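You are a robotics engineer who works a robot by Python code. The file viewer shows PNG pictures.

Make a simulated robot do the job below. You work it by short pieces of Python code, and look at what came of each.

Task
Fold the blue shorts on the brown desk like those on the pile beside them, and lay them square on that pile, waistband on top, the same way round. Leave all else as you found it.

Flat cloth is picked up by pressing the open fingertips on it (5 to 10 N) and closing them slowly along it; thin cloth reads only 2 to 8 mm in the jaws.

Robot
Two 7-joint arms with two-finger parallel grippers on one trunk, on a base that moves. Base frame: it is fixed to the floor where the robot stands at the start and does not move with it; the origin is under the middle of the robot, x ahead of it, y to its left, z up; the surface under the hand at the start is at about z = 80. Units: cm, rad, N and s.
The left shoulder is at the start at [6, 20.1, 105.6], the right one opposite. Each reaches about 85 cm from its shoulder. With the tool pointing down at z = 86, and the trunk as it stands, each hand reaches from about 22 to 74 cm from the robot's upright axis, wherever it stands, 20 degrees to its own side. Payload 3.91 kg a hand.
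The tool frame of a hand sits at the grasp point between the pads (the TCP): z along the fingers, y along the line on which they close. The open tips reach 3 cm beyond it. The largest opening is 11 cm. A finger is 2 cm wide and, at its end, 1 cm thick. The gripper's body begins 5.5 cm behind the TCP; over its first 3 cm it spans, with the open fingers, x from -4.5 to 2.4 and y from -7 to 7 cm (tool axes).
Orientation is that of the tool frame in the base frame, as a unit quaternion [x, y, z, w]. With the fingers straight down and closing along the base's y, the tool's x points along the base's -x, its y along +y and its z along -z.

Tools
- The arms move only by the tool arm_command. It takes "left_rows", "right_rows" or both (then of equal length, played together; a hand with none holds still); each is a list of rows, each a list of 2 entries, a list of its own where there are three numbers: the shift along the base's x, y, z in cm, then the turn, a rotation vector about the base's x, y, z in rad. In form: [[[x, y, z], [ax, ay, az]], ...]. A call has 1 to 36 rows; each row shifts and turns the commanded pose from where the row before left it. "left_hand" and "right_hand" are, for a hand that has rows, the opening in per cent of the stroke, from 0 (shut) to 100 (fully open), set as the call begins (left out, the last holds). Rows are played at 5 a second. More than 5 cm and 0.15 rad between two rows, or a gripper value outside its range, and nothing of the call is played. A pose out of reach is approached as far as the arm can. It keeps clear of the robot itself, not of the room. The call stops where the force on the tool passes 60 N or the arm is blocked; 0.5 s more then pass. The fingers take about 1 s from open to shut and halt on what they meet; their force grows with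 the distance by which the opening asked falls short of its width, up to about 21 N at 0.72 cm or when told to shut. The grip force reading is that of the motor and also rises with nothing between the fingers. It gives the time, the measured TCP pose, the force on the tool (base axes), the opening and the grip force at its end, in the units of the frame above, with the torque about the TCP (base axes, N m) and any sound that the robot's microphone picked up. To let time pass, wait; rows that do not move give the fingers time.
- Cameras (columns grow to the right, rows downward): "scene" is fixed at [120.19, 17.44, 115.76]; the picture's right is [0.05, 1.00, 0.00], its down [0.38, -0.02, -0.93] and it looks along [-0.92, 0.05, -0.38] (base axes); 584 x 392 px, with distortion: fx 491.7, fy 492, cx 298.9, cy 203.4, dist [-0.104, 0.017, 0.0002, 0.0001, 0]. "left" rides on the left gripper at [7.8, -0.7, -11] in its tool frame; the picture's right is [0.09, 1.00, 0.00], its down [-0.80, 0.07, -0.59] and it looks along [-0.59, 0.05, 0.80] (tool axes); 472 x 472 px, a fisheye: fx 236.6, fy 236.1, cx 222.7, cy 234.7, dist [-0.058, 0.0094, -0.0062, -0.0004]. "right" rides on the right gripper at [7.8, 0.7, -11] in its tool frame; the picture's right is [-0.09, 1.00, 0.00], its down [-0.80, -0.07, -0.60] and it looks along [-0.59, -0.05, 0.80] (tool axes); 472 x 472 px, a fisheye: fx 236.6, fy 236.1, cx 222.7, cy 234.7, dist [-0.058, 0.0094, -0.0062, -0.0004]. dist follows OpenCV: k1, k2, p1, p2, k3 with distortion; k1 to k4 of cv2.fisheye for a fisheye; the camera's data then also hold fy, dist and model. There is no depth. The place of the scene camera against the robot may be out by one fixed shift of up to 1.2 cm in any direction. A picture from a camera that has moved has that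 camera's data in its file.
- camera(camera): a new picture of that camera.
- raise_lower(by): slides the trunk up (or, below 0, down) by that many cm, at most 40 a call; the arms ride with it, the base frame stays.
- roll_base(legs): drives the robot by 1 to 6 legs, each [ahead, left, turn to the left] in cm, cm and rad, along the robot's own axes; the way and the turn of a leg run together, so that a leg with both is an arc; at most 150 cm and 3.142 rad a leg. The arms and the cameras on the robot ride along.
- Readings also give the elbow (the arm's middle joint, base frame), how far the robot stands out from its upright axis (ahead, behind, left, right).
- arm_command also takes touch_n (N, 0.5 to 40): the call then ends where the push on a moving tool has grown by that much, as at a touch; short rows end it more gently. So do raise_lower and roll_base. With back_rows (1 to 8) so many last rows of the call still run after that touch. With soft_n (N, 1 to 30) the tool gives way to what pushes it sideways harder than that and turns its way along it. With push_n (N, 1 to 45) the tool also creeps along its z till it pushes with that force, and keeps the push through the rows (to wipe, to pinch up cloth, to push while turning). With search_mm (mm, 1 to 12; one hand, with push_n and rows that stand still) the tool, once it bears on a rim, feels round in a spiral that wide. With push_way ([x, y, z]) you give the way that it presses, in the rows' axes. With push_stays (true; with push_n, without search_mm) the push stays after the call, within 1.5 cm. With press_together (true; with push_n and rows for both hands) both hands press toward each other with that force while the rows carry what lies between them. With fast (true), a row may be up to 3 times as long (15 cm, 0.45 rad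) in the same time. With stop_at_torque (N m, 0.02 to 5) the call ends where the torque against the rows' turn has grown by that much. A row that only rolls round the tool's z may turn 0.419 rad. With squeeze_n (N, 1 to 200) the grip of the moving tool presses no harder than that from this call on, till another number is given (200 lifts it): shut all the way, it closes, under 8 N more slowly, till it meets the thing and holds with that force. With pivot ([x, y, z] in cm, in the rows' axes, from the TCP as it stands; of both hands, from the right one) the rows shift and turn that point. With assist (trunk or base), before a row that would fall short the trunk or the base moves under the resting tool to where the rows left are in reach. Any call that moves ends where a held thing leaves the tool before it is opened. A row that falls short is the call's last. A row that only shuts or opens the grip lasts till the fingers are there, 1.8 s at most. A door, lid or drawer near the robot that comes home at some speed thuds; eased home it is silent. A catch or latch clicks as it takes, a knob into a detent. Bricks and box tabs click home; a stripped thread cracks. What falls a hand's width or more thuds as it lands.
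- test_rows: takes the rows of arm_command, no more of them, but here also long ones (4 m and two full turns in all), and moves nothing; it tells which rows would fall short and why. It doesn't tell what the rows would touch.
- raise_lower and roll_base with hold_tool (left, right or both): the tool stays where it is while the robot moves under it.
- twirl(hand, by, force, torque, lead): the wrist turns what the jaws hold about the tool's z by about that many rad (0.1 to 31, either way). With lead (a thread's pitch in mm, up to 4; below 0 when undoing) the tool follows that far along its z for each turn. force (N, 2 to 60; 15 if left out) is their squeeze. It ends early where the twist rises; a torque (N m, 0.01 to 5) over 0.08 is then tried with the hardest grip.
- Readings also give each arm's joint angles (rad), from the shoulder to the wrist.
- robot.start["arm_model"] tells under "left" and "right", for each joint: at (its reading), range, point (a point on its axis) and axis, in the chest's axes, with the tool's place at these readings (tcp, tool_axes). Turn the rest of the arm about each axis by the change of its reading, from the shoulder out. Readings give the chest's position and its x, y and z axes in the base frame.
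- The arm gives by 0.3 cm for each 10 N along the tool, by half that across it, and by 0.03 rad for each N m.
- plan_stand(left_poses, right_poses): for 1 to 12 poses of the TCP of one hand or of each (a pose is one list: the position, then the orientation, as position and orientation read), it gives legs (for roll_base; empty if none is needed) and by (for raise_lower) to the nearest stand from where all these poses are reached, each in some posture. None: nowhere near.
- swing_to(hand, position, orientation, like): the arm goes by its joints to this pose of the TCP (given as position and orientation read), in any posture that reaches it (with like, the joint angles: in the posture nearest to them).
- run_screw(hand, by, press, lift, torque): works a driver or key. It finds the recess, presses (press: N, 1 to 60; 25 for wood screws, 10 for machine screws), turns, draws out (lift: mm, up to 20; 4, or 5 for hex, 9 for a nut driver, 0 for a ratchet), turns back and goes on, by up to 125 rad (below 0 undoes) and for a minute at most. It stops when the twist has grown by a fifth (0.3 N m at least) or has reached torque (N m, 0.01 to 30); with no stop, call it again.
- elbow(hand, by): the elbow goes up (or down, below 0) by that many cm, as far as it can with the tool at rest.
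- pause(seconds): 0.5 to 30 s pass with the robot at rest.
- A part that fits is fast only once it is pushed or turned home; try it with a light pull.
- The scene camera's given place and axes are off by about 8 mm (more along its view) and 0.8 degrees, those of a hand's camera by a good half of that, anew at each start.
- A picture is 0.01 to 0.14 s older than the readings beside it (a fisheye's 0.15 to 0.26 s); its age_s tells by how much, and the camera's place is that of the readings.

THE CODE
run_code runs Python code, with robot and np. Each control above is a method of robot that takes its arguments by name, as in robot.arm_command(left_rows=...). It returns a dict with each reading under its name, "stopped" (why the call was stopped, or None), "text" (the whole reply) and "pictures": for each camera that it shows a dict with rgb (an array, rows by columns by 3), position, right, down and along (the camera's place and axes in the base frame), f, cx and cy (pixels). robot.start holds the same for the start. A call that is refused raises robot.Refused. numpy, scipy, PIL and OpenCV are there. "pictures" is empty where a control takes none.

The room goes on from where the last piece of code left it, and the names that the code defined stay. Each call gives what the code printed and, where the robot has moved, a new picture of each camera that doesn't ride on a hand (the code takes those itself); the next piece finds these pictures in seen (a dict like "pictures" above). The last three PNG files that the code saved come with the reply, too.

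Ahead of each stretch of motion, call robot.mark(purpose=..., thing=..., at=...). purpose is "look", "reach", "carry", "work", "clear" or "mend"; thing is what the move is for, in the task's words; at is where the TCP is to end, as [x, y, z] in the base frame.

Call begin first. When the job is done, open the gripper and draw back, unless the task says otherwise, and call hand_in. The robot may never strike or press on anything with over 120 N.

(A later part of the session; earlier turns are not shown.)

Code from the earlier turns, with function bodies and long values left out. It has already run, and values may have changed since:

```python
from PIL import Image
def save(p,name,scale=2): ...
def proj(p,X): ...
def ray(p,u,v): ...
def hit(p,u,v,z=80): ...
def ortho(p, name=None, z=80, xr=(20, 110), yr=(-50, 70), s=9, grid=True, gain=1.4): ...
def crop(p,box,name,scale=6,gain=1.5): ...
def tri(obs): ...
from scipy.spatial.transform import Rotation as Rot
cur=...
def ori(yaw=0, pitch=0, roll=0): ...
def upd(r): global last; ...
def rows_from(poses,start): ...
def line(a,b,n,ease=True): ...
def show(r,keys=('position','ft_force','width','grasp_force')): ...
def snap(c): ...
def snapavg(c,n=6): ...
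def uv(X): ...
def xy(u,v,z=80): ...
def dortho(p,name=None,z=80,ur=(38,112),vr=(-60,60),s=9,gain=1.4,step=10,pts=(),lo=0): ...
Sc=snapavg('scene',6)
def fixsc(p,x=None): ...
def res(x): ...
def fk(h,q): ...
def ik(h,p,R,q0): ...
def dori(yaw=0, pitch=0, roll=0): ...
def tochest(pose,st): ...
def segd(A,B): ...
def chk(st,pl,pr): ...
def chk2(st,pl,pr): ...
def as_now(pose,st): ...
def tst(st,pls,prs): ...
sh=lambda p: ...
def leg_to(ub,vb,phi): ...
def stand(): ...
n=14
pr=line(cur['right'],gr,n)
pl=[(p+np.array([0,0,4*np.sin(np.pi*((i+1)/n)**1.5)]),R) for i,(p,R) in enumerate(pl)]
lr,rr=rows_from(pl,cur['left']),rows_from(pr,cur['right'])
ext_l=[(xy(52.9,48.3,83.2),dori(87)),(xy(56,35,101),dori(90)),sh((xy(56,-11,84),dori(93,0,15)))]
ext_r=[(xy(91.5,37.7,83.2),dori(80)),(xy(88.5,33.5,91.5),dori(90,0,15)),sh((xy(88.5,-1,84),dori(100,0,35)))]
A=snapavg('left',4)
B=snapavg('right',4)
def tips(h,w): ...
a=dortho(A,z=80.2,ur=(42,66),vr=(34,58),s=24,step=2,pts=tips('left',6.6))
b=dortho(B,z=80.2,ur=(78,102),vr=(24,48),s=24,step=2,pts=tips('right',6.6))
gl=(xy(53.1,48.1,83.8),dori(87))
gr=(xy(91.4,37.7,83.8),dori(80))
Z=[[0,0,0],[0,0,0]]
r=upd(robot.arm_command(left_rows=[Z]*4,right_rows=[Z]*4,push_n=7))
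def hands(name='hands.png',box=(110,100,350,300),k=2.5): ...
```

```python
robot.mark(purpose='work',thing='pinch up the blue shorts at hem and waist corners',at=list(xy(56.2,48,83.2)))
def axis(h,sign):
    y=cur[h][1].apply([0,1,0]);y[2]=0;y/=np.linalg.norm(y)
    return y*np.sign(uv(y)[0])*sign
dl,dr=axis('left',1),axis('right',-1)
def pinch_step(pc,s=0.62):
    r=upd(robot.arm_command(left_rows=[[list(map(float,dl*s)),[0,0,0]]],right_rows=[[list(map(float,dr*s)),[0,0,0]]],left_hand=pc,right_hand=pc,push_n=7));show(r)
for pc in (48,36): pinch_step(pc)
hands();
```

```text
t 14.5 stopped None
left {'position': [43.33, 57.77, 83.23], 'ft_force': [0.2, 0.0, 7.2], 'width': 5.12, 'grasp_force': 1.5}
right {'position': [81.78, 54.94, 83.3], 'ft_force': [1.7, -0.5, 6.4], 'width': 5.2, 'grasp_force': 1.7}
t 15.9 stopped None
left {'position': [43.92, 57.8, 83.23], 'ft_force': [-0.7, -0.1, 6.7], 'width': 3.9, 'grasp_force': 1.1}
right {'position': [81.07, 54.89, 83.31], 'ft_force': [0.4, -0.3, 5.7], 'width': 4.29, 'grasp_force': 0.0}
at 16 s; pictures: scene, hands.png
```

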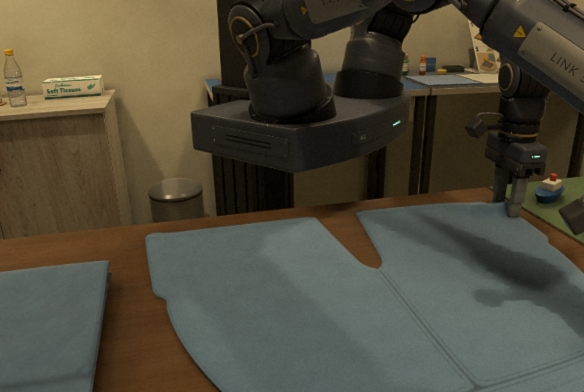

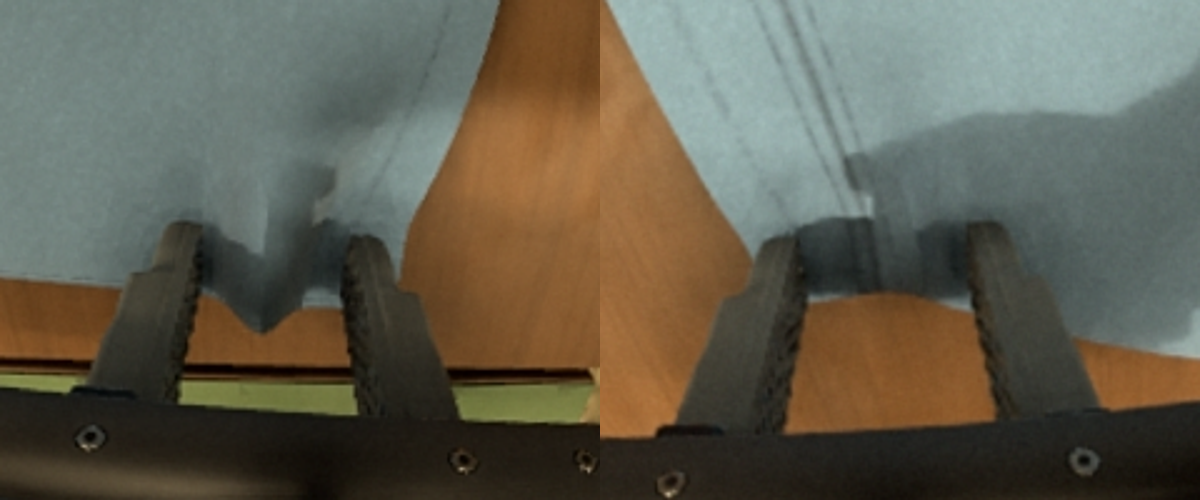

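```python
for pc in (23,10): pinch_step(pc,0.68)
r=upd(robot.arm_command(left_rows=[[list(map(float,dl*0.4)),[0,0,0]],Z],right_rows=[[list(map(float,dr*0.4)),[0,0,0]],Z],left_hand=0,right_hand=0,push_n=6));show(r)
print(uv(cur['left'][0]),uv(cur['right'][0]))
A,B=hands();Image.fromarray(np.hstack([A['rgb'],B['rgb']])).save('full.png')
```

```text
t 17.0 stopped None
left {'position': [44.56, 57.91, 83.23], 'ft_force': [-1.0, -0.7, 6.4], 'width': 2.47, 'grasp_force': 0.9}
right {'position': [80.49, 54.86, 83.3], 'ft_force': [2.6, -0.6, 7.6], 'width': 2.42, 'grasp_force': 1.6}
t 18.1 stopped None
left {'position': [45.17, 57.99, 83.23], 'ft_force': [-2.2, -0.1, 7.1], 'width': 1.09, 'grasp_force': 1.4}
right {'position': [79.72, 54.84, 83.33], 'ft_force': [1.6, -2.0, 7.5], 'width': 1.17, 'grasp_force': 5.2}
t 19.3 stopped None
left {'position': [45.64, 58.07, 83.25], 'ft_force': [0.0, -0.3, 4.8], 'width': 0.62, 'grasp_force': 9.7}
right {'position': [79.32, 54.78, 83.34], 'ft_force': [0.5, -1.7, 6.4], 'width': 0.7, 'grasp_force': 11.3}
[56.13384561 48.0013112  83.25      ] [88.5162845  38.17562283 83.34      ]
at 19 s; pictures: scene, hands.png, full.png
```

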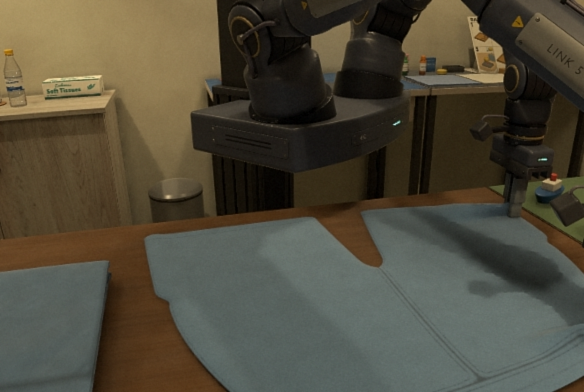

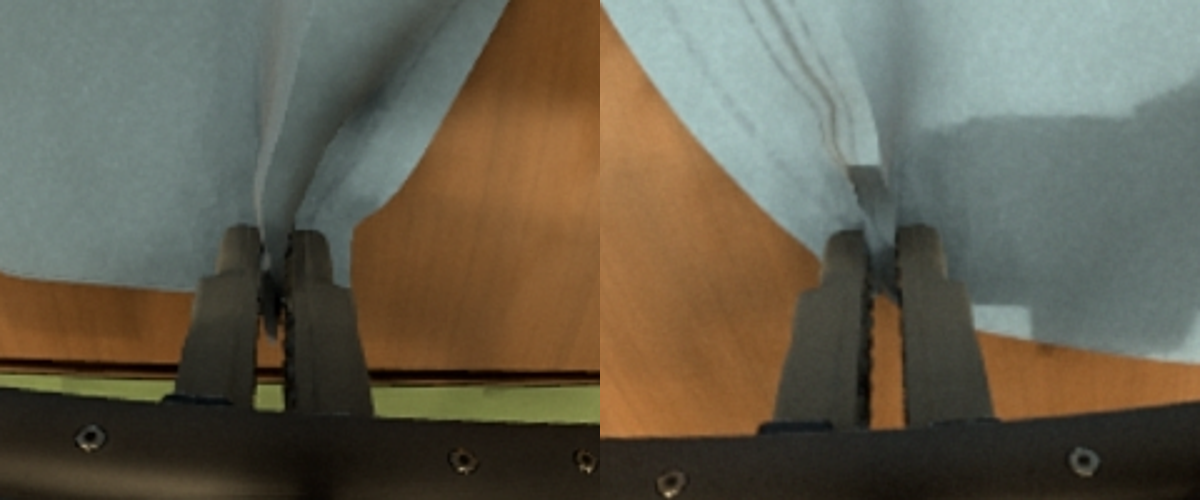

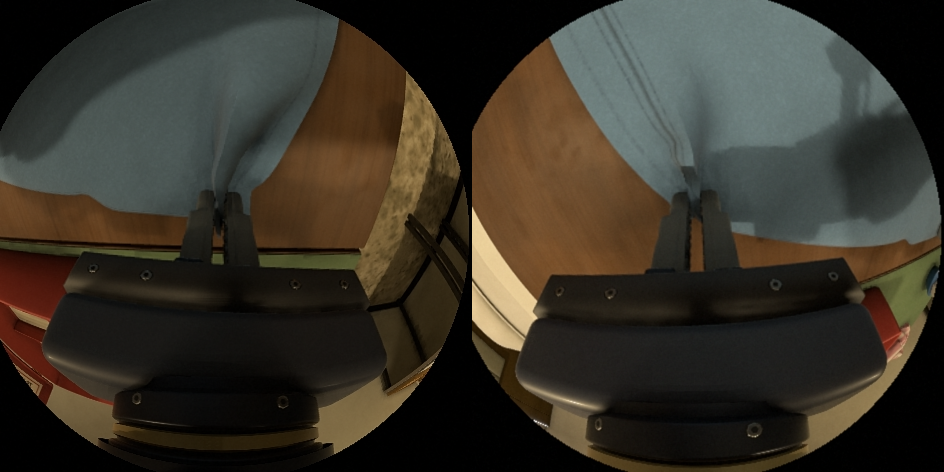

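```python
S1=snapavg('scene',4)
a=dortho(fixsc(Sc),z=80.2,ur=(42,98),vr=(-20,56),s=12,step=5);b=dortho(fixsc(S1),z=80.2,ur=(42,98),vr=(-20,56),s=12,step=5)
m=b.copy();m[...,0]=a[...,2];m[...,1]=b[...,2];Image.fromarray(m).save('d1.png')
a=dortho(A,z=80.2,ur=(42,72),vr=(24,54),s=20,step=5);b=dortho(B,z=80.2,ur=(72,102),vr=(18,48),s=20,step=5)
Image.fromarray(np.hstack([a,b])).save('d2.png')
```

```text
at 19 s; pictures: d1.png, d2.png
```

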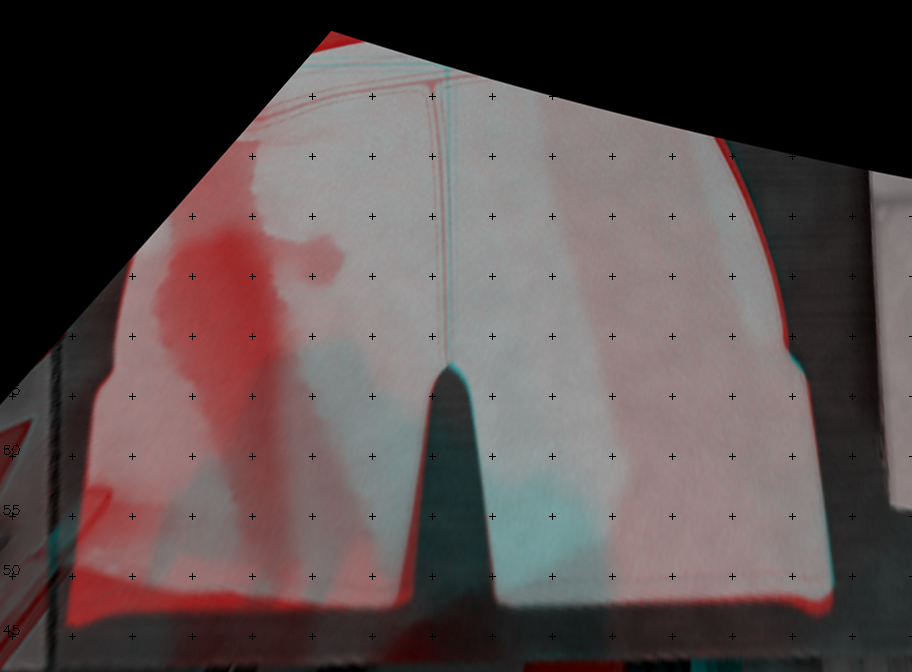

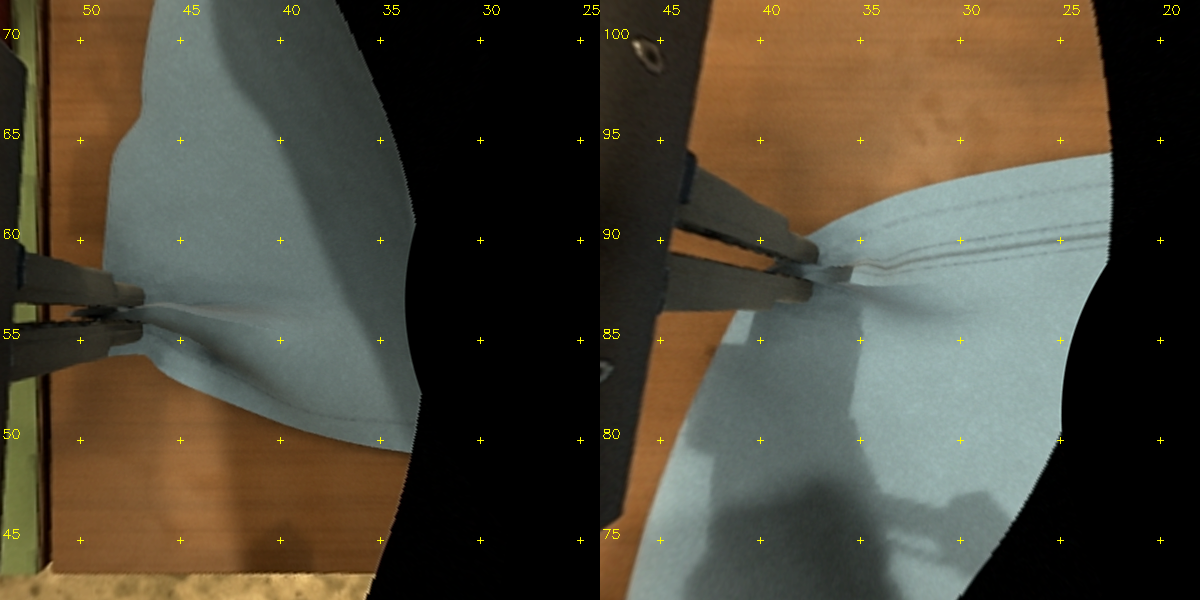

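```python
def ease(t): return 0.4*t+0.6*(3*t*t-2*t**3)
def arc(h,start,end,ax,n,o0,o1,dip=0.7):
    a=uv(start);b=np.array(end,float);out=[]
    r0,t0=np.hypot(a[1]-ax,a[2]-80),np.arctan2(a[2]-80,a[1]-ax);r1,t1=np.hypot(b[1]-ax,b[2]-80),np.arctan2(b[2]-80,b[1]-ax)
    rv=(o1*o0.inv()).as_rotvec()
    for i in range(1,n+1):
        t=ease(i/n);r=r0+(r1-r0)*t-dip*np.sin(np.pi*t);th=t0+(t1-t0)*t
        out.append((xy(a[0]+(b[0]-a[0])*t,ax+r*np.cos(th),80+r*np.sin(th)),Rot.from_rotvec(rv*t)*o0))
    return out
n=14
pl=arc('left',cur['left'][0],(58,33.2,105),18,n,cur['left'][1],dori(90,0,0))
pr=arc('right',cur['right'][0],(88.5,34.3,91.5),19.5,n,cur['right'][1],dori(88,0,12),dip=0.3)
print([round(np.linalg.norm(a[0]-b[0]),1) for a,b in zip(pl,pr)])
ride=30
el=[sh((xy(56.3,-11.5,84),dori(93,0,15)))];er=[sh((xy(88.3,0.5,84),dori(100,0,40)))]
t=robot.test_rows(left_rows=rows_from(pl+el,cur['left']),right_rows=rows_from(pr+er,cur['right']))['text'];print(t)
if t.startswith('every'):
    robot.mark(purpose='work',thing='fold the blue shorts leg on leg',at=list(xy(56.3,-11.5,84)))
    r=upd(robot.arm_command(left_rows=rows_from(pl,cur['left']),right_rows=rows_from(pr,cur['right'])));show(r);print(stand())
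    A,B=hands();Image.fromarray(np.hstack([A['rgb'],B['rgb']])).save('full.png');save(snap('scene'),'scene.png')
```

```text
[np.float64(33.7), np.float64(33.6), np.float64(33.5), np.float64(33.3), np.float64(33.2), np.float64(33.1), np.float64(33.0), np.float64(33.0), np.float64(33.0), np.float64(33.1), np.float64(33.1), np.float64(33.2), np.float64(33.3), np.float64(33.4)]
every row is in reach
t 23.3 stopped None
left {'position': [50.33, 43.89, 104.75], 'ft_force': [0.5, -0.2, -0.6], 'width': 0.49, 'grasp_force': 21.1}
right {'position': [79.97, 51.0, 91.21], 'ft_force': [0.6, -0.4, -0.5], 'width': 0.62, 'grasp_force': 9.9}
(np.float64(19.3), np.float64(21.7), np.float64(39.5), 6.0)
at 23 s; pictures: scene, hands.png, full.png, scene.png
```

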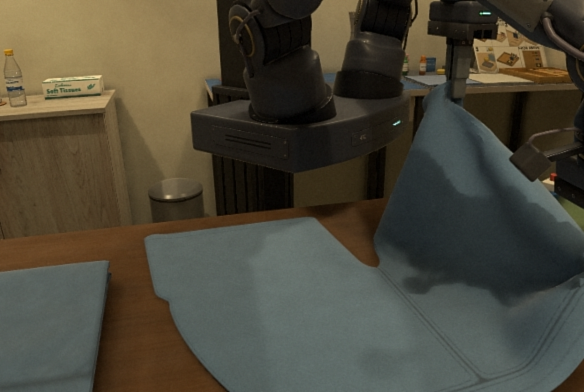

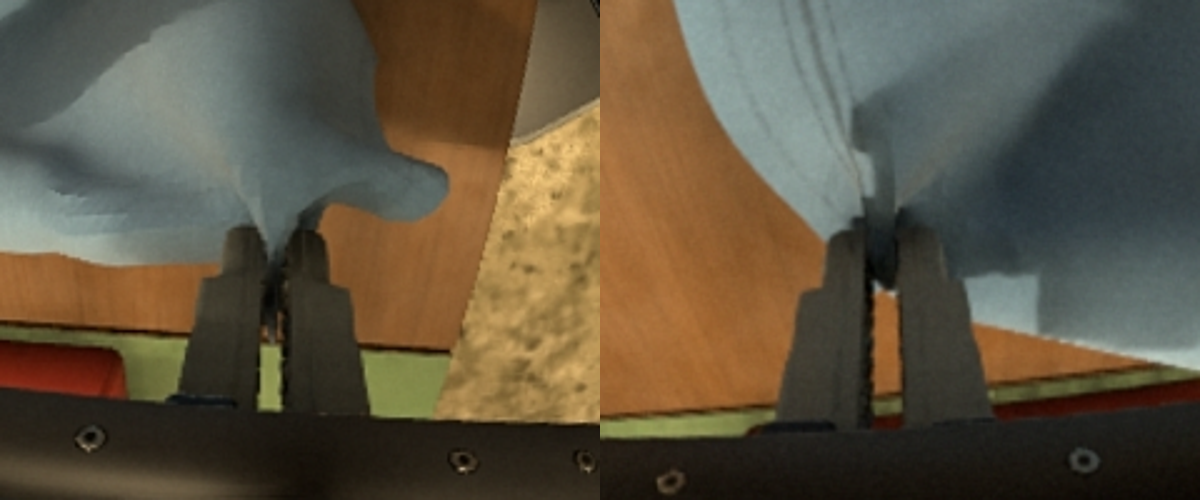

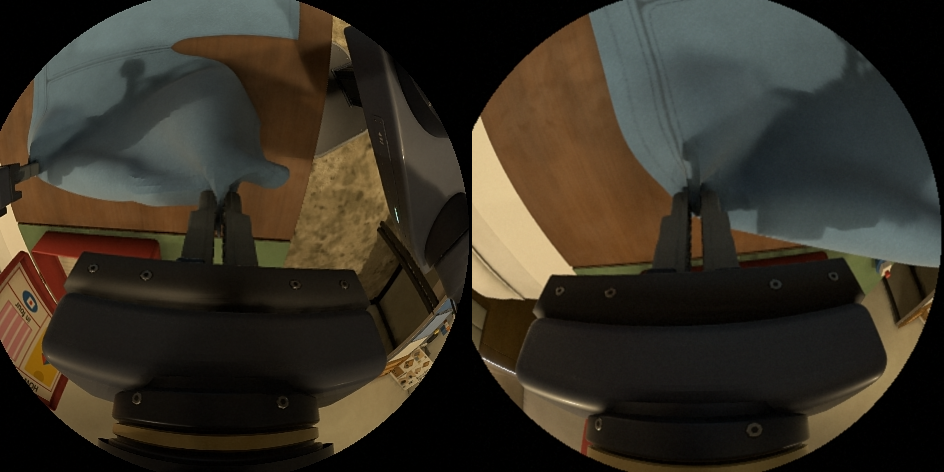

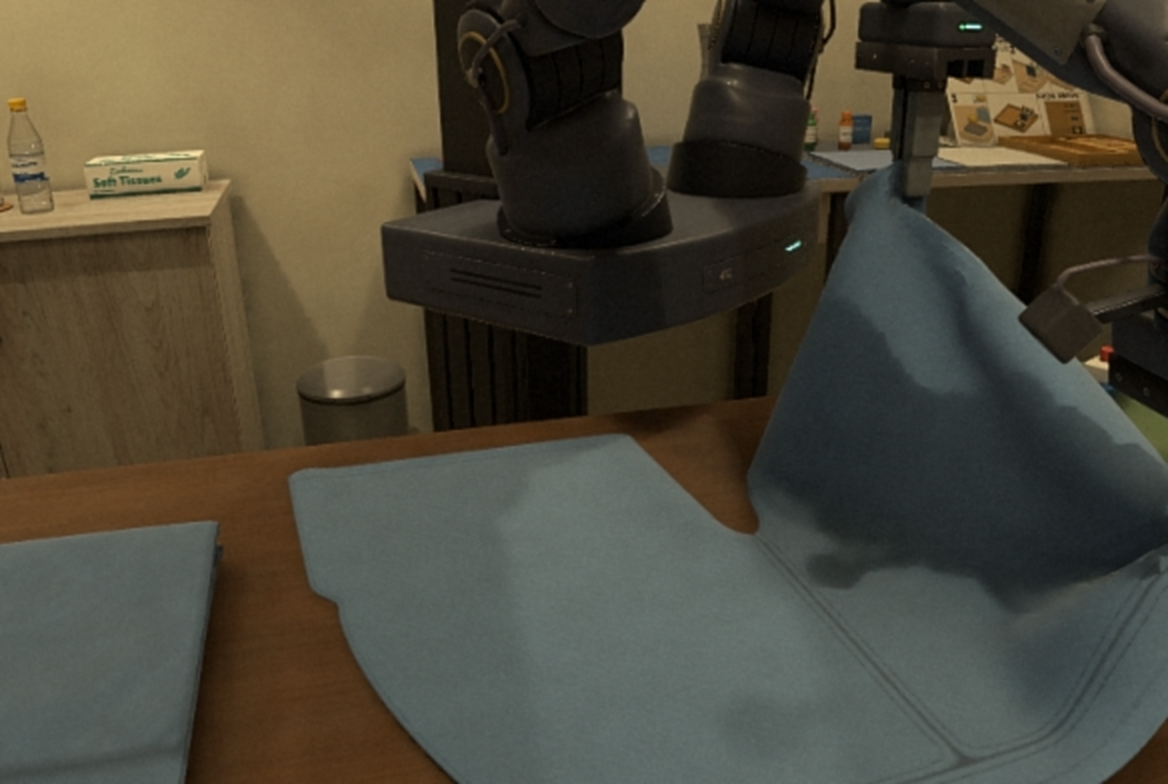

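```python
s0=stand()
r=upd(robot.roll_base(legs=[leg_to(s0[0]-0.2,s0[1]-30,s0[2])]));show(r);print(stand())
print(uv(cur['left'][0]),uv(cur['right'][0]))
A=snapavg('left',3);B=snapavg('right',3);Image.fromarray(np.hstack([A['rgb'],B['rgb']])).save('full.png');save(snap('scene'),'scene.png')
a=dortho(A,z=80.2,ur=(42,102),vr=(-20,30),s=12,step=5);b=dortho(B,z=80.2,ur=(42,102),vr=(-20,30),s=12,step=5)
Image.fromarray(np.hstack([a,b])).save('d2.png')
```

```text
t 25.8 stopped None
left {'position': [55.8, 14.36, 104.75], 'ft_force': [0.3, 0.0, -0.9], 'width': 0.49, 'grasp_force': 21.0}
right {'position': [85.44, 21.51, 91.22], 'ft_force': [0.1, -0.2, -0.5], 'width': 0.62, 'grasp_force': 9.7}
(np.float64(18.9), np.float64(-8.2), np.float64(39.9), 6.0)
[ 57.53208458   3.14783165 104.75      ] [87.99851799  4.35138274 91.22      ]
at 26 s; pictures: scene, full.png, scene.png, d2.png
```

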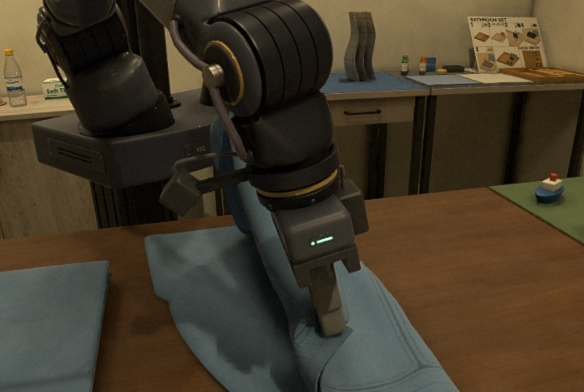

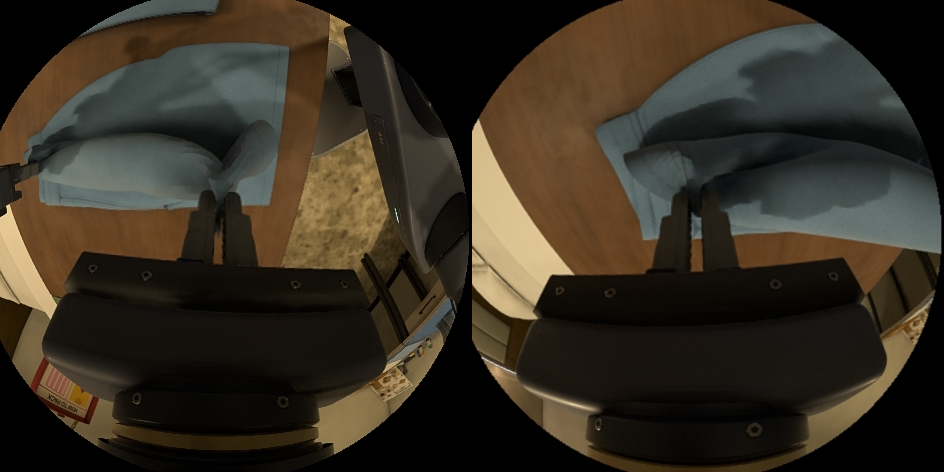

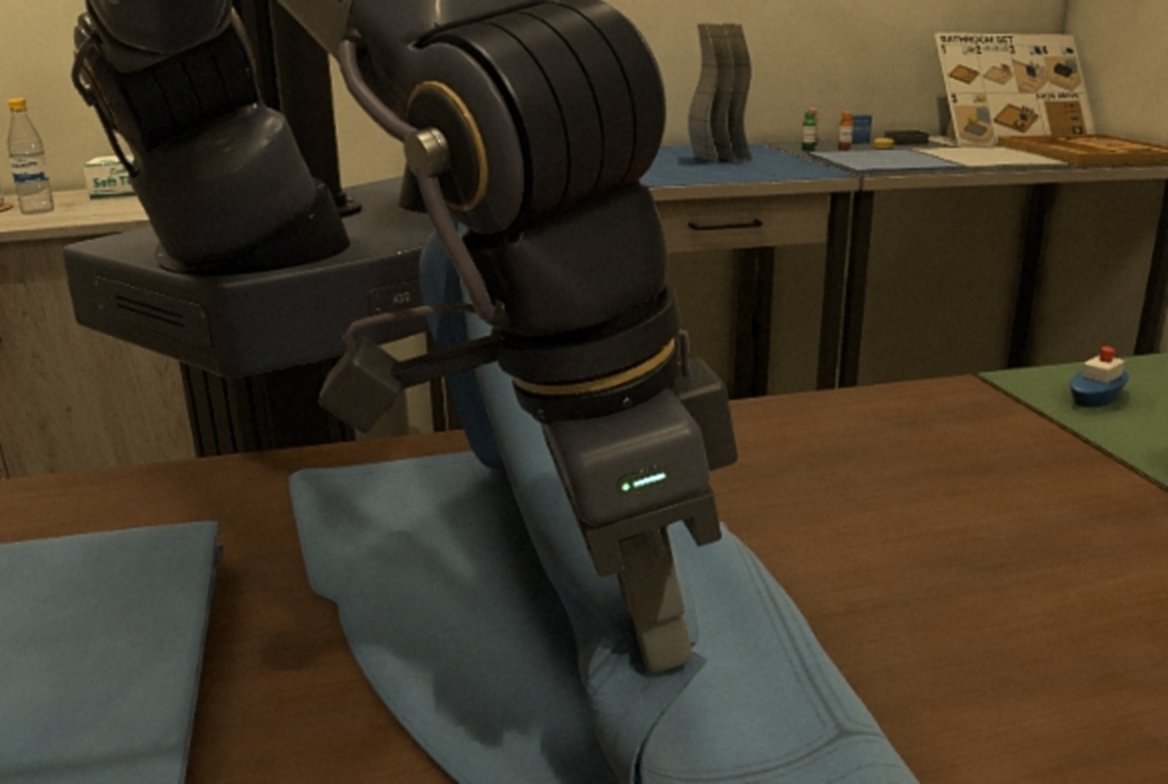

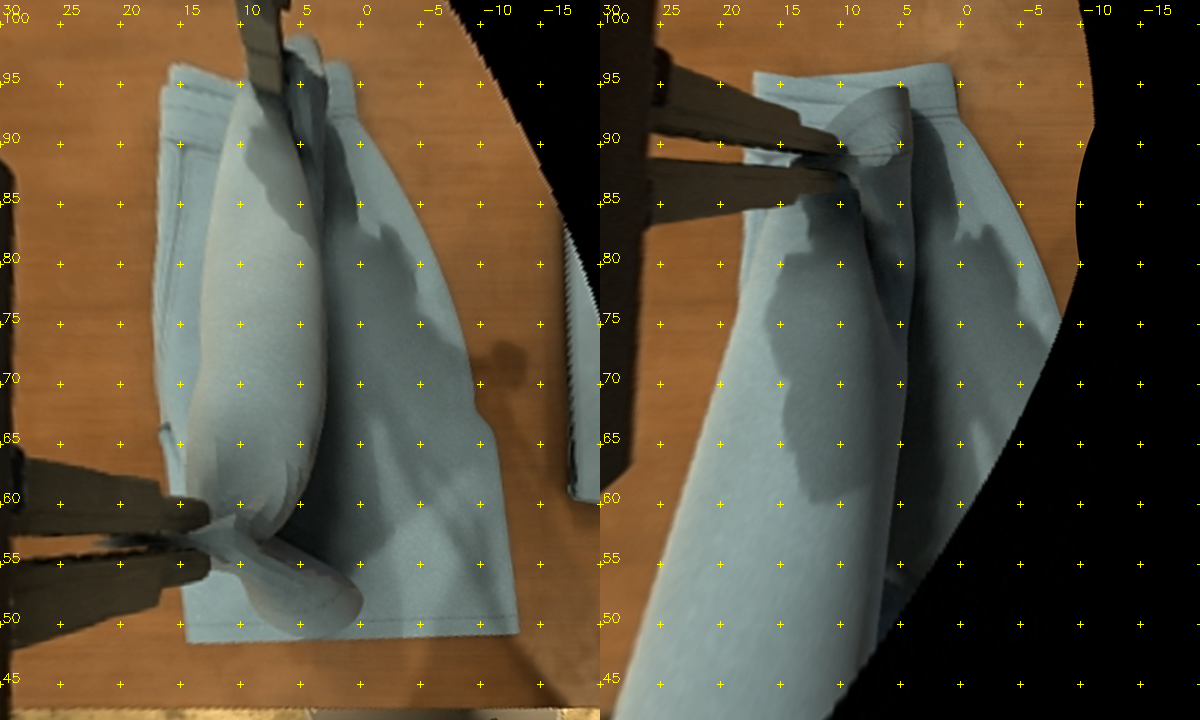

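```python
def tipP(u,v,z,R): return (xy(u,v,z)-R.apply([0,0,3]),R)
def tipnow(h): return uv(cur[h][0]+cur[h][1].apply([0,0,3]))
print(tipnow('left'),tipnow('right'),last['left_joint angles'],last['right_joint angles'])
for rl,rr_,rl2,rr2 in [(80,85,60,60),(65,80,50,60),(50,70,40,55),(40,70,30,55),(30,60,20,50)]:
    a=tipP(57,16.3,106.8,dori(90,0,rl));b=tipP(88.3,18.7,96.6,dori(90,0,rr_))
    a2=tipP(56.3,-7,84.5,dori(92,0,rl2));b2=tipP(88.3,5,84.5,dori(95,0,rr2))
    pl=line(cur['left'],a,8)+line(a,a2,10);pr=line(cur['right'],b,8)+line(b,b2,10)
    print((rl,rr_,rl2,rr2),robot.test_rows(left_rows=rows_from(pl,cur['left']),right_rows=rows_from(pr,cur['right']))['text'])
    print('   ',chk2(stand(),a,b),chk2(stand(),a2,b2))
```

```text
[ 57.52448727   3.15711449 101.75002398] [87.98243737  4.98568928 88.28786824] [-0.908, 0.881, -0.023, 1.422, -0.227, 1.124, 1.897] [0.312, 0.935, 0.019, 1.108, -0.187, 0.923, -1.075]
(80, 85, 60, 60) left hand would fall short: row 17 (row 17: the arm would meet the other arm; short by 1.6 cm and 0.017 rad; another posture of the arm reaches the last pose; with assist the robot looks for a place from which the rows are in reach)
    [ 0.  49.8  0.  55.7  7.3] [ 0.  61.6  0.  54.4 10.5]
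(65, 80, 50, 60) every row is in reach
    [ 0.  49.4  0.  55.3  7.7] [ 0.  59.4  0.  54.4  2.5]
(50, 70, 40, 55) every row is in reach
    [ 0.  49.2  0.  55.   9.1] [ 0.  57.2  0.  54.   2.7]
(40, 70, 30, 55) every row is in reach
    [ 0.  49.3  0.  55.  11.9] [ 0.  55.   0.  54.   2.7]
(30, 60, 20, 50) every row is in reach
    [ 0.  49.4  0.  55.2 29.9] [ 0.  52.9  0.  53.8  4.5]
at 26 s; pictures: scene
```

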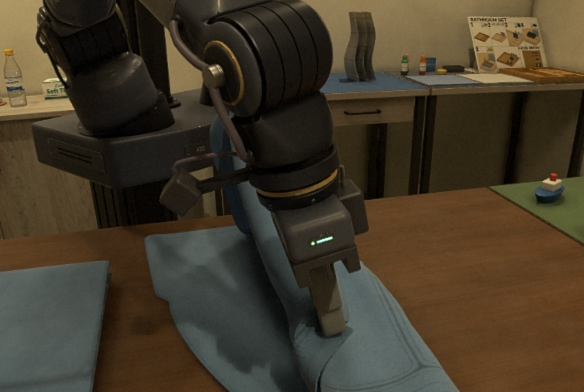

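```python
def tipline(h,goal,R1,n):
    a=tipnow(h);R0_=cur[h][1];rv=(R1*R0_.inv()).as_rotvec();out=[]
    for i in range(1,n+1):
        t=ease(i/n);q=a+(np.array(goal)-a)*t;out.append(tipP(*q,Rot.from_rotvec(rv*t)*R0_))
    return out
pl=tipline('left',(57.2,16.3,106.3),dori(90,0,60),10);pr=tipline('right',(88.3,18.7,96.3),dori(90,0,75),10)
lr,rr=rows_from(pl,cur['left']),rows_from(pr,cur['right'])
print(max(np.linalg.norm(a[1]) for a in lr+rr),robot.test_rows(left_rows=lr,right_rows=rr)['text'])
robot.mark(purpose='mend',thing='bring the fold of the blue shorts back onto the centre seam',at=list(pl[-1][0]))
r=upd(robot.arm_command(left_rows=lr,right_rows=rr));show(r);print(stand(),tipnow('left'),tipnow('right'),r['left_elbow'],r['right_elbow'])
A=snapavg('left',3);B=snapavg('right',3);Image.fromarray(np.clip(np.hstack([A['rgb'],B['rgb']])*1.4,0,255).astype(np.uint8)).save('full.png');save(snap('scene'),'scene.png')
```

```text
0.1412275867575609 every row is in reach
t 29.2 stopped None
left {'position': [53.48, 24.62, 107.77], 'ft_force': [0.0, -0.6, -0.8], 'width': 0.49, 'grasp_force': 21.3}
right {'position': [83.5, 32.84, 97.06], 'ft_force': [0.6, -0.3, -0.7], 'width': 0.52, 'grasp_force': 21.2}
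(np.float64(18.9), np.float64(-8.2), np.float64(39.9), 6.0) [ 57.26204088  16.26401906 106.27419141] [88.32534945 18.74117682 96.28928102] [30.9, 5.9, 135.7] [73.2, -12.1, 114.0]
at 30 s; pictures: scene, full.png, scene.png
```

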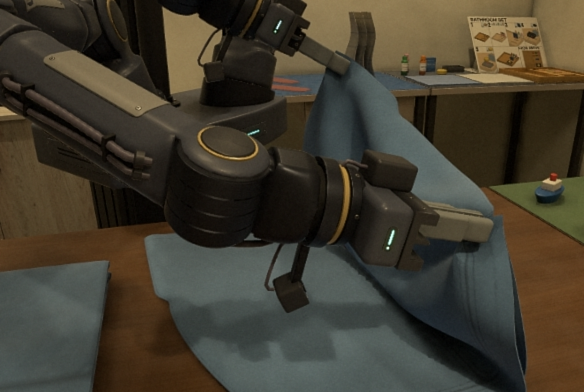

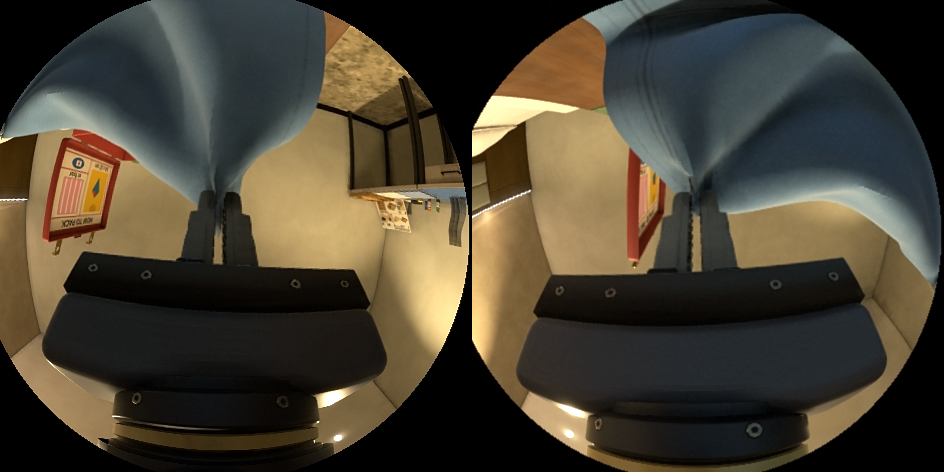

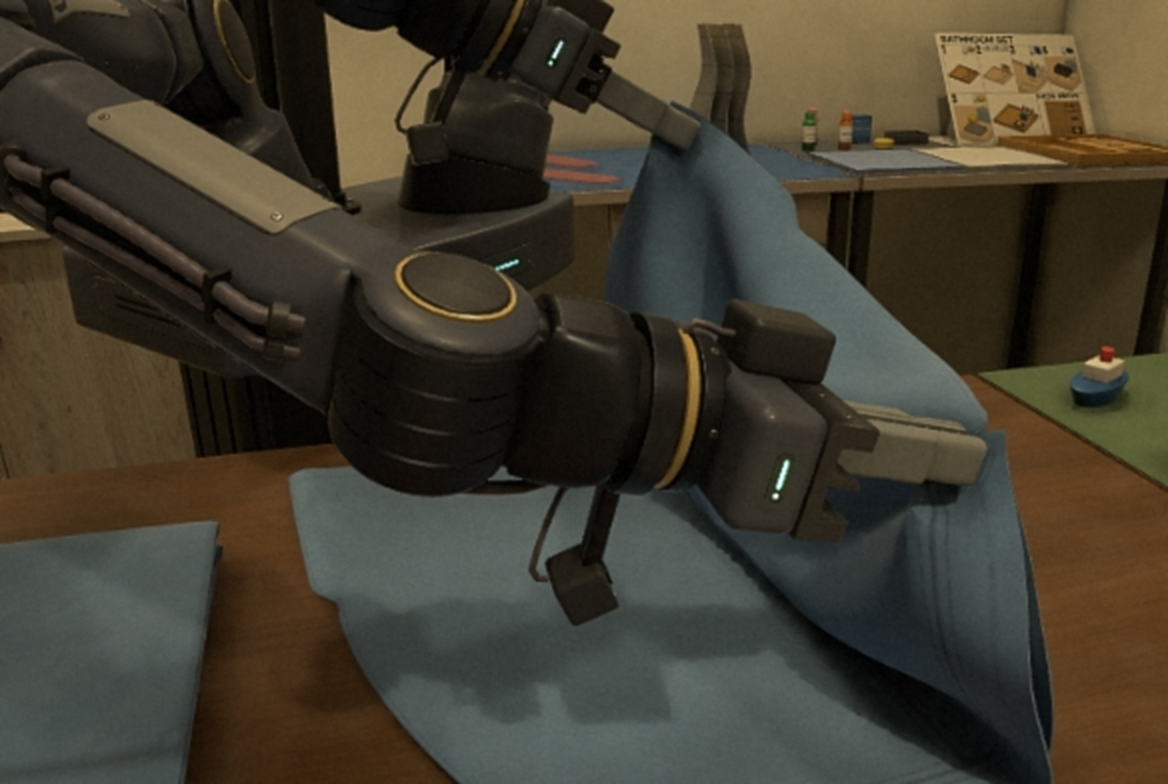

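```python
pl=tipline('left',(56.6,-6.4,84.8),dori(93,0,47),14);pr=tipline('right',(88.3,6.2,85.0),dori(95,0,58),14)
lr,rr=rows_from(pl,cur['left']),rows_from(pr,cur['right'])
t=robot.test_rows(left_rows=lr,right_rows=rr)['text'];print(t)
if t.startswith('every'):
    robot.mark(purpose='work',thing='fold the blue shorts leg on leg',at=list(pl[-1][0]))
    r=upd(robot.arm_command(left_rows=lr,right_rows=rr));show(r);print(stand(),tipnow('left'),tipnow('right'),r['left_elbow'],r['right_elbow'])
    A=snapavg('left',3);B=snapavg('right',3);Image.fromarray(np.clip(np.hstack([A['rgb'],B['rgb']])*1.4,0,255).astype(np.uint8)).save('full.png');S2=snapavg('scene',3);save(S2,'scene.png')
    dortho(fixsc(S2),'d1.png',z=80.8,ur=(42,98),vr=(-20,40),s=12,step=5)
```

```text
every row is in reach
t 34.7 stopped None
left {'position': [57.09, 2.67, 86.83], 'ft_force': [1.0, 0.6, -0.8], 'width': 0.49, 'grasp_force': 21.5}
right {'position': [85.81, 20.87, 86.57], 'ft_force': [0.3, -0.8, -0.2], 'width': 0.52, 'grasp_force': 21.0}
(np.float64(18.9), np.float64(-8.2), np.float64(39.9), 5.9) [56.52396101 -6.36401095 84.79512976] [88.22752254  6.19154313 84.97405527] [39.69, 3.4, 119.2] [72.9, -16.7, 114.7]
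at 35 s; pictures: scene, full.png, scene.png, d1.png
```

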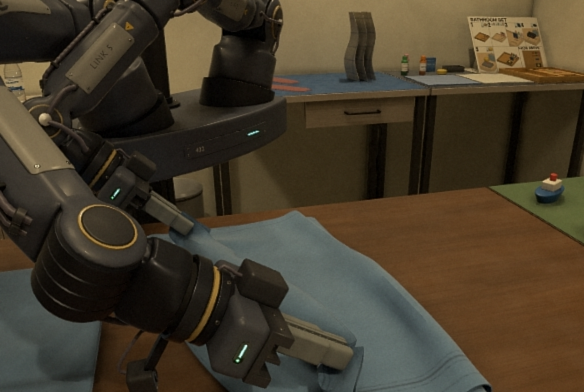

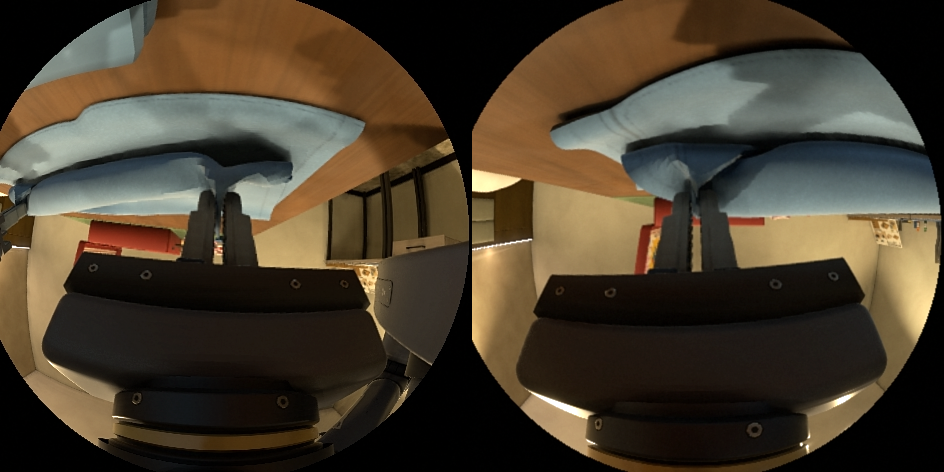

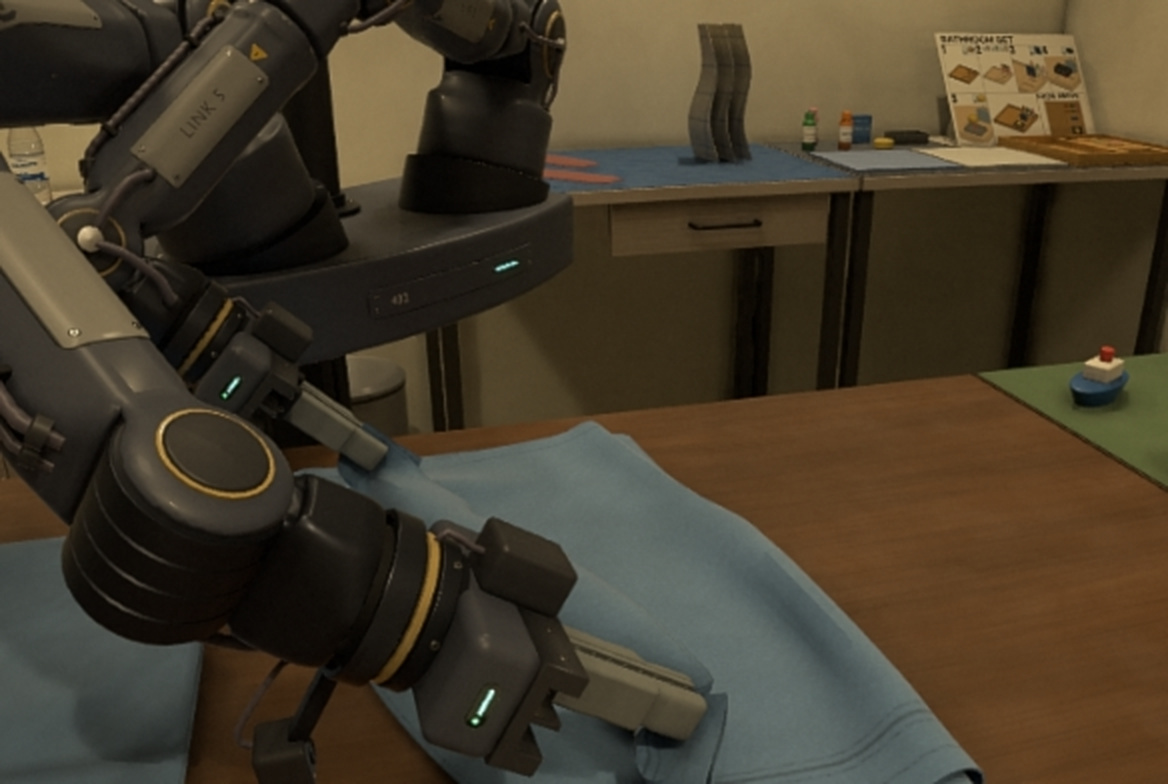

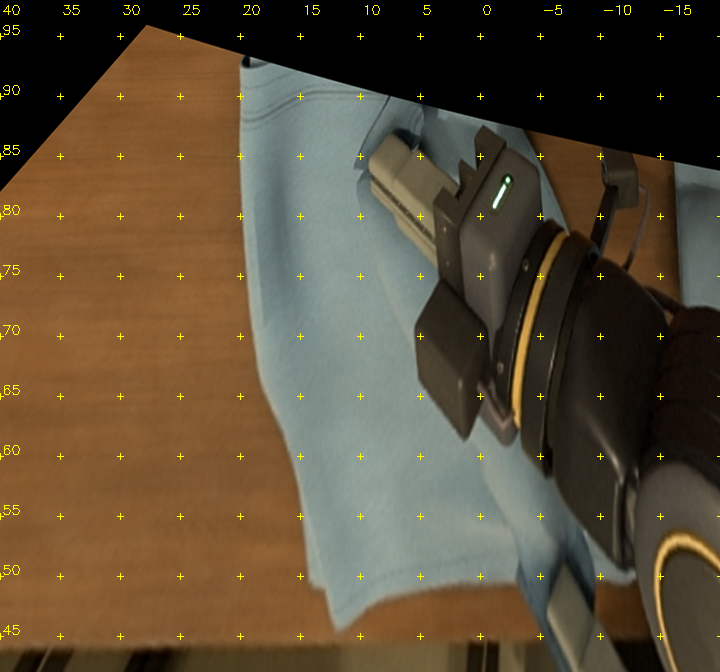

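```python
S2=snapavg('scene',8)
crop(S2,(290,250,510,392),'c1.png',5,1.9)
crop(B,(60,60,400,260),'c2.png',3,1.7)
crop(A,(0,70,380,240),'c3.png',3,1.7)
for nm,p,pts in [('R',B,[(80,128),(100,148),(142,108),(151,155),(160,182),(200,143),(280,147)]),('L',A,[(364,124),(291,178),(292,163),(270,220),(80,118)])]:
    print(nm,uv(p['position']).round(1),[(q,uv(hit(p,*q,80.3)).round(1)[:2].tolist()) for q in pts])
```

```text
R [88.3 -9.7 85.8] [((80, 128), [96.6, 1.3]), ((100, 148), [97.5, 5.8]), ((142, 108), [92.2, 0.4]), ((151, 155), [94.4, 9.4]), ((160, 182), [97.7, 24.9]), ((200, 143), [89.9, 6.9]), ((280, 147), [83.8, 7.5])]
L [ 57.5 -21.9  88.5] [((364, 124), [49.5, -13.3]), ((291, 178), [50.3, -2.7]), ((292, 163), [51.4, -5.8]), ((270, 220), [46.3, 17.8]), ((80, 118), [67.0, -10.1])]
at 35 s; pictures: c1.png, c2.png, c3.png
```

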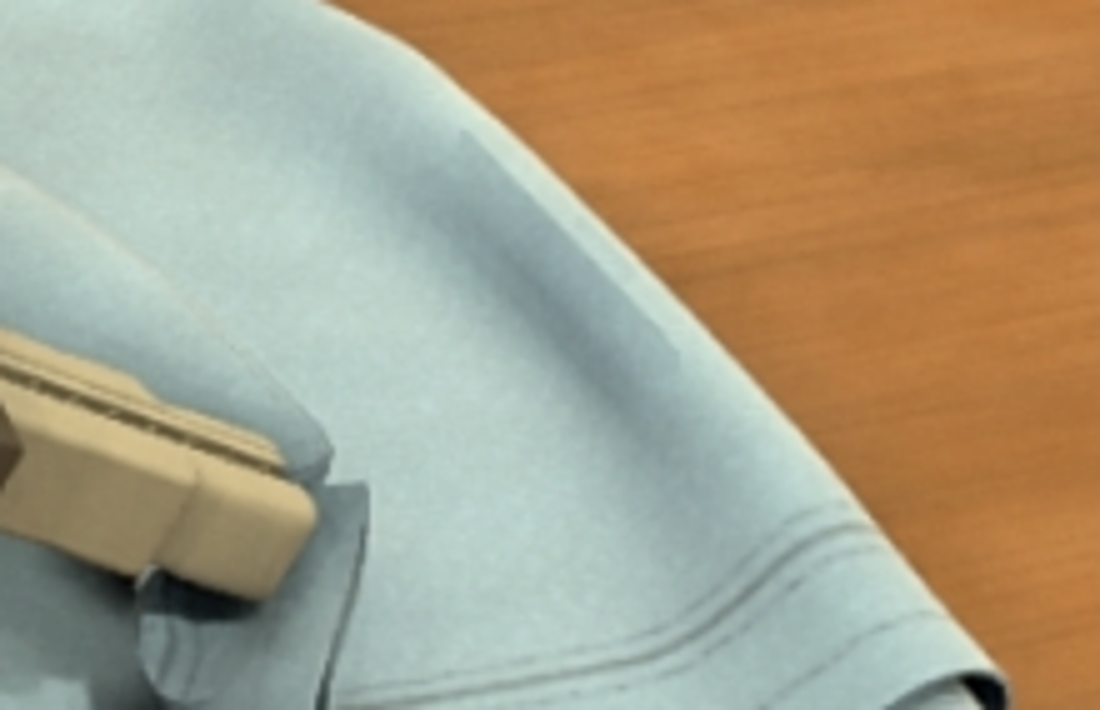

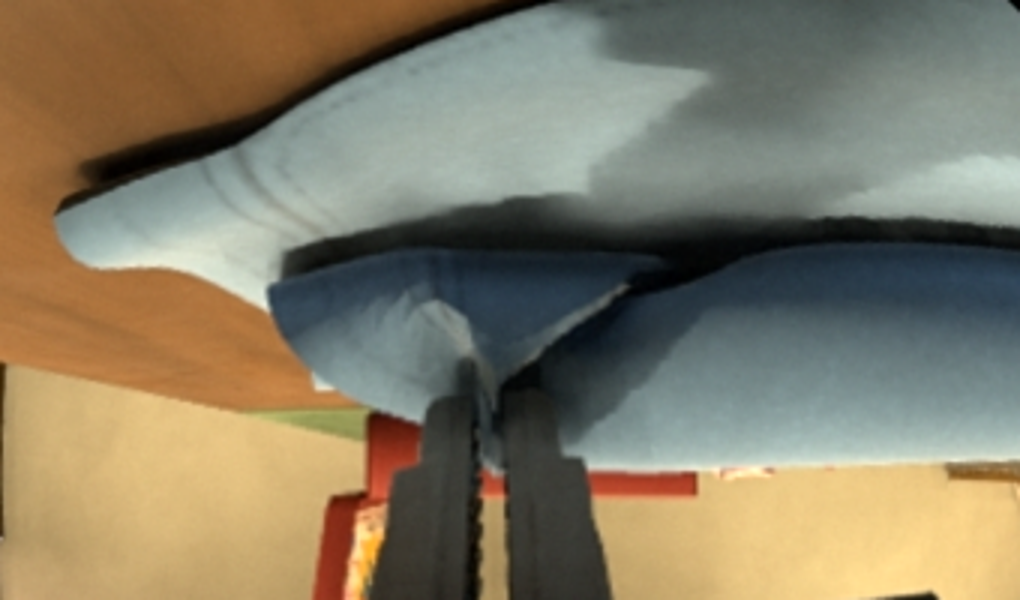

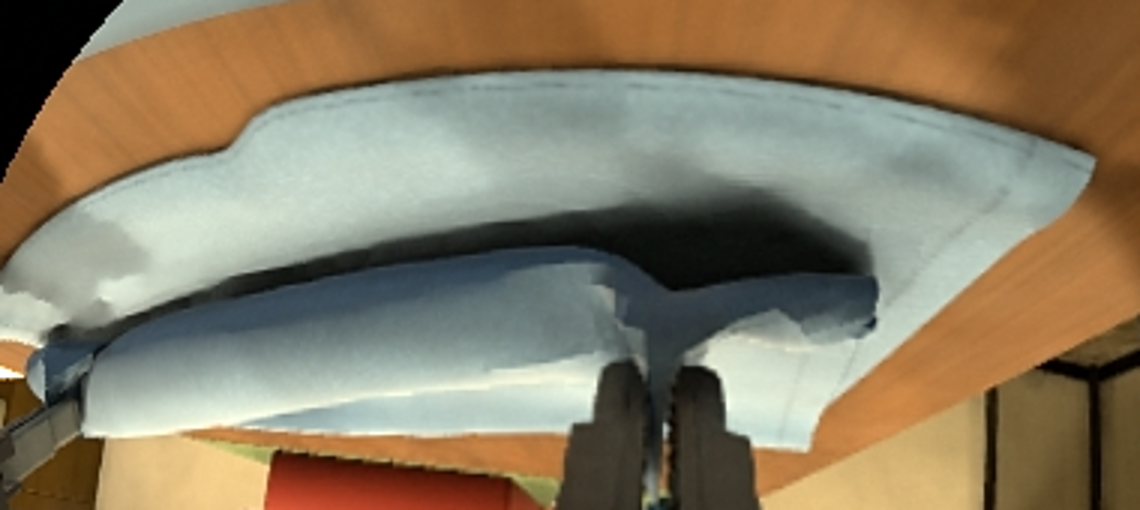

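```python
pl=tipline('left',(56.4,-8.9,82.2),dori(93,0,50),4);pr=tipline('right',(88.4,3.4,82.3),dori(95,0,52),4)
lr,rr=rows_from(pl,cur['left']),rows_from(pr,cur['right'])
t=robot.test_rows(left_rows=lr,right_rows=rr)['text'];print(t)
if t.startswith('every'):
    r=upd(robot.arm_command(left_rows=lr,right_rows=rr));show(r);print(stand(),tipnow('left'),tipnow('right'))
    A=snapavg('left',3);B=snapavg('right',3);S2=snapavg('scene',3)
    crop(S2,(130,190,510,392),'c1.png',3,1.7);crop(B,(60,60,472,260),'c2.png',3,1.7);crop(A,(0,70,380,240),'c3.png',3,1.7)
```

```text
every row is in reach
t 36.5 stopped None
left {'position': [57.53, 0.09, 84.13], 'ft_force': [1.0, 0.8, 0.5], 'width': 0.49, 'grasp_force': 20.5}
right {'position': [86.53, 18.33, 84.24], 'ft_force': [-0.1, 0.0, 2.0], 'width': 0.52, 'grasp_force': 20.9}
(np.float64(18.9), np.float64(-8.1), np.float64(39.9), 6.0) [56.41837905 -8.89773317 82.18825325] [88.43573393  3.39197674 82.40396384]
at 37 s; pictures: scene, c1.png, c2.png, c3.png
```

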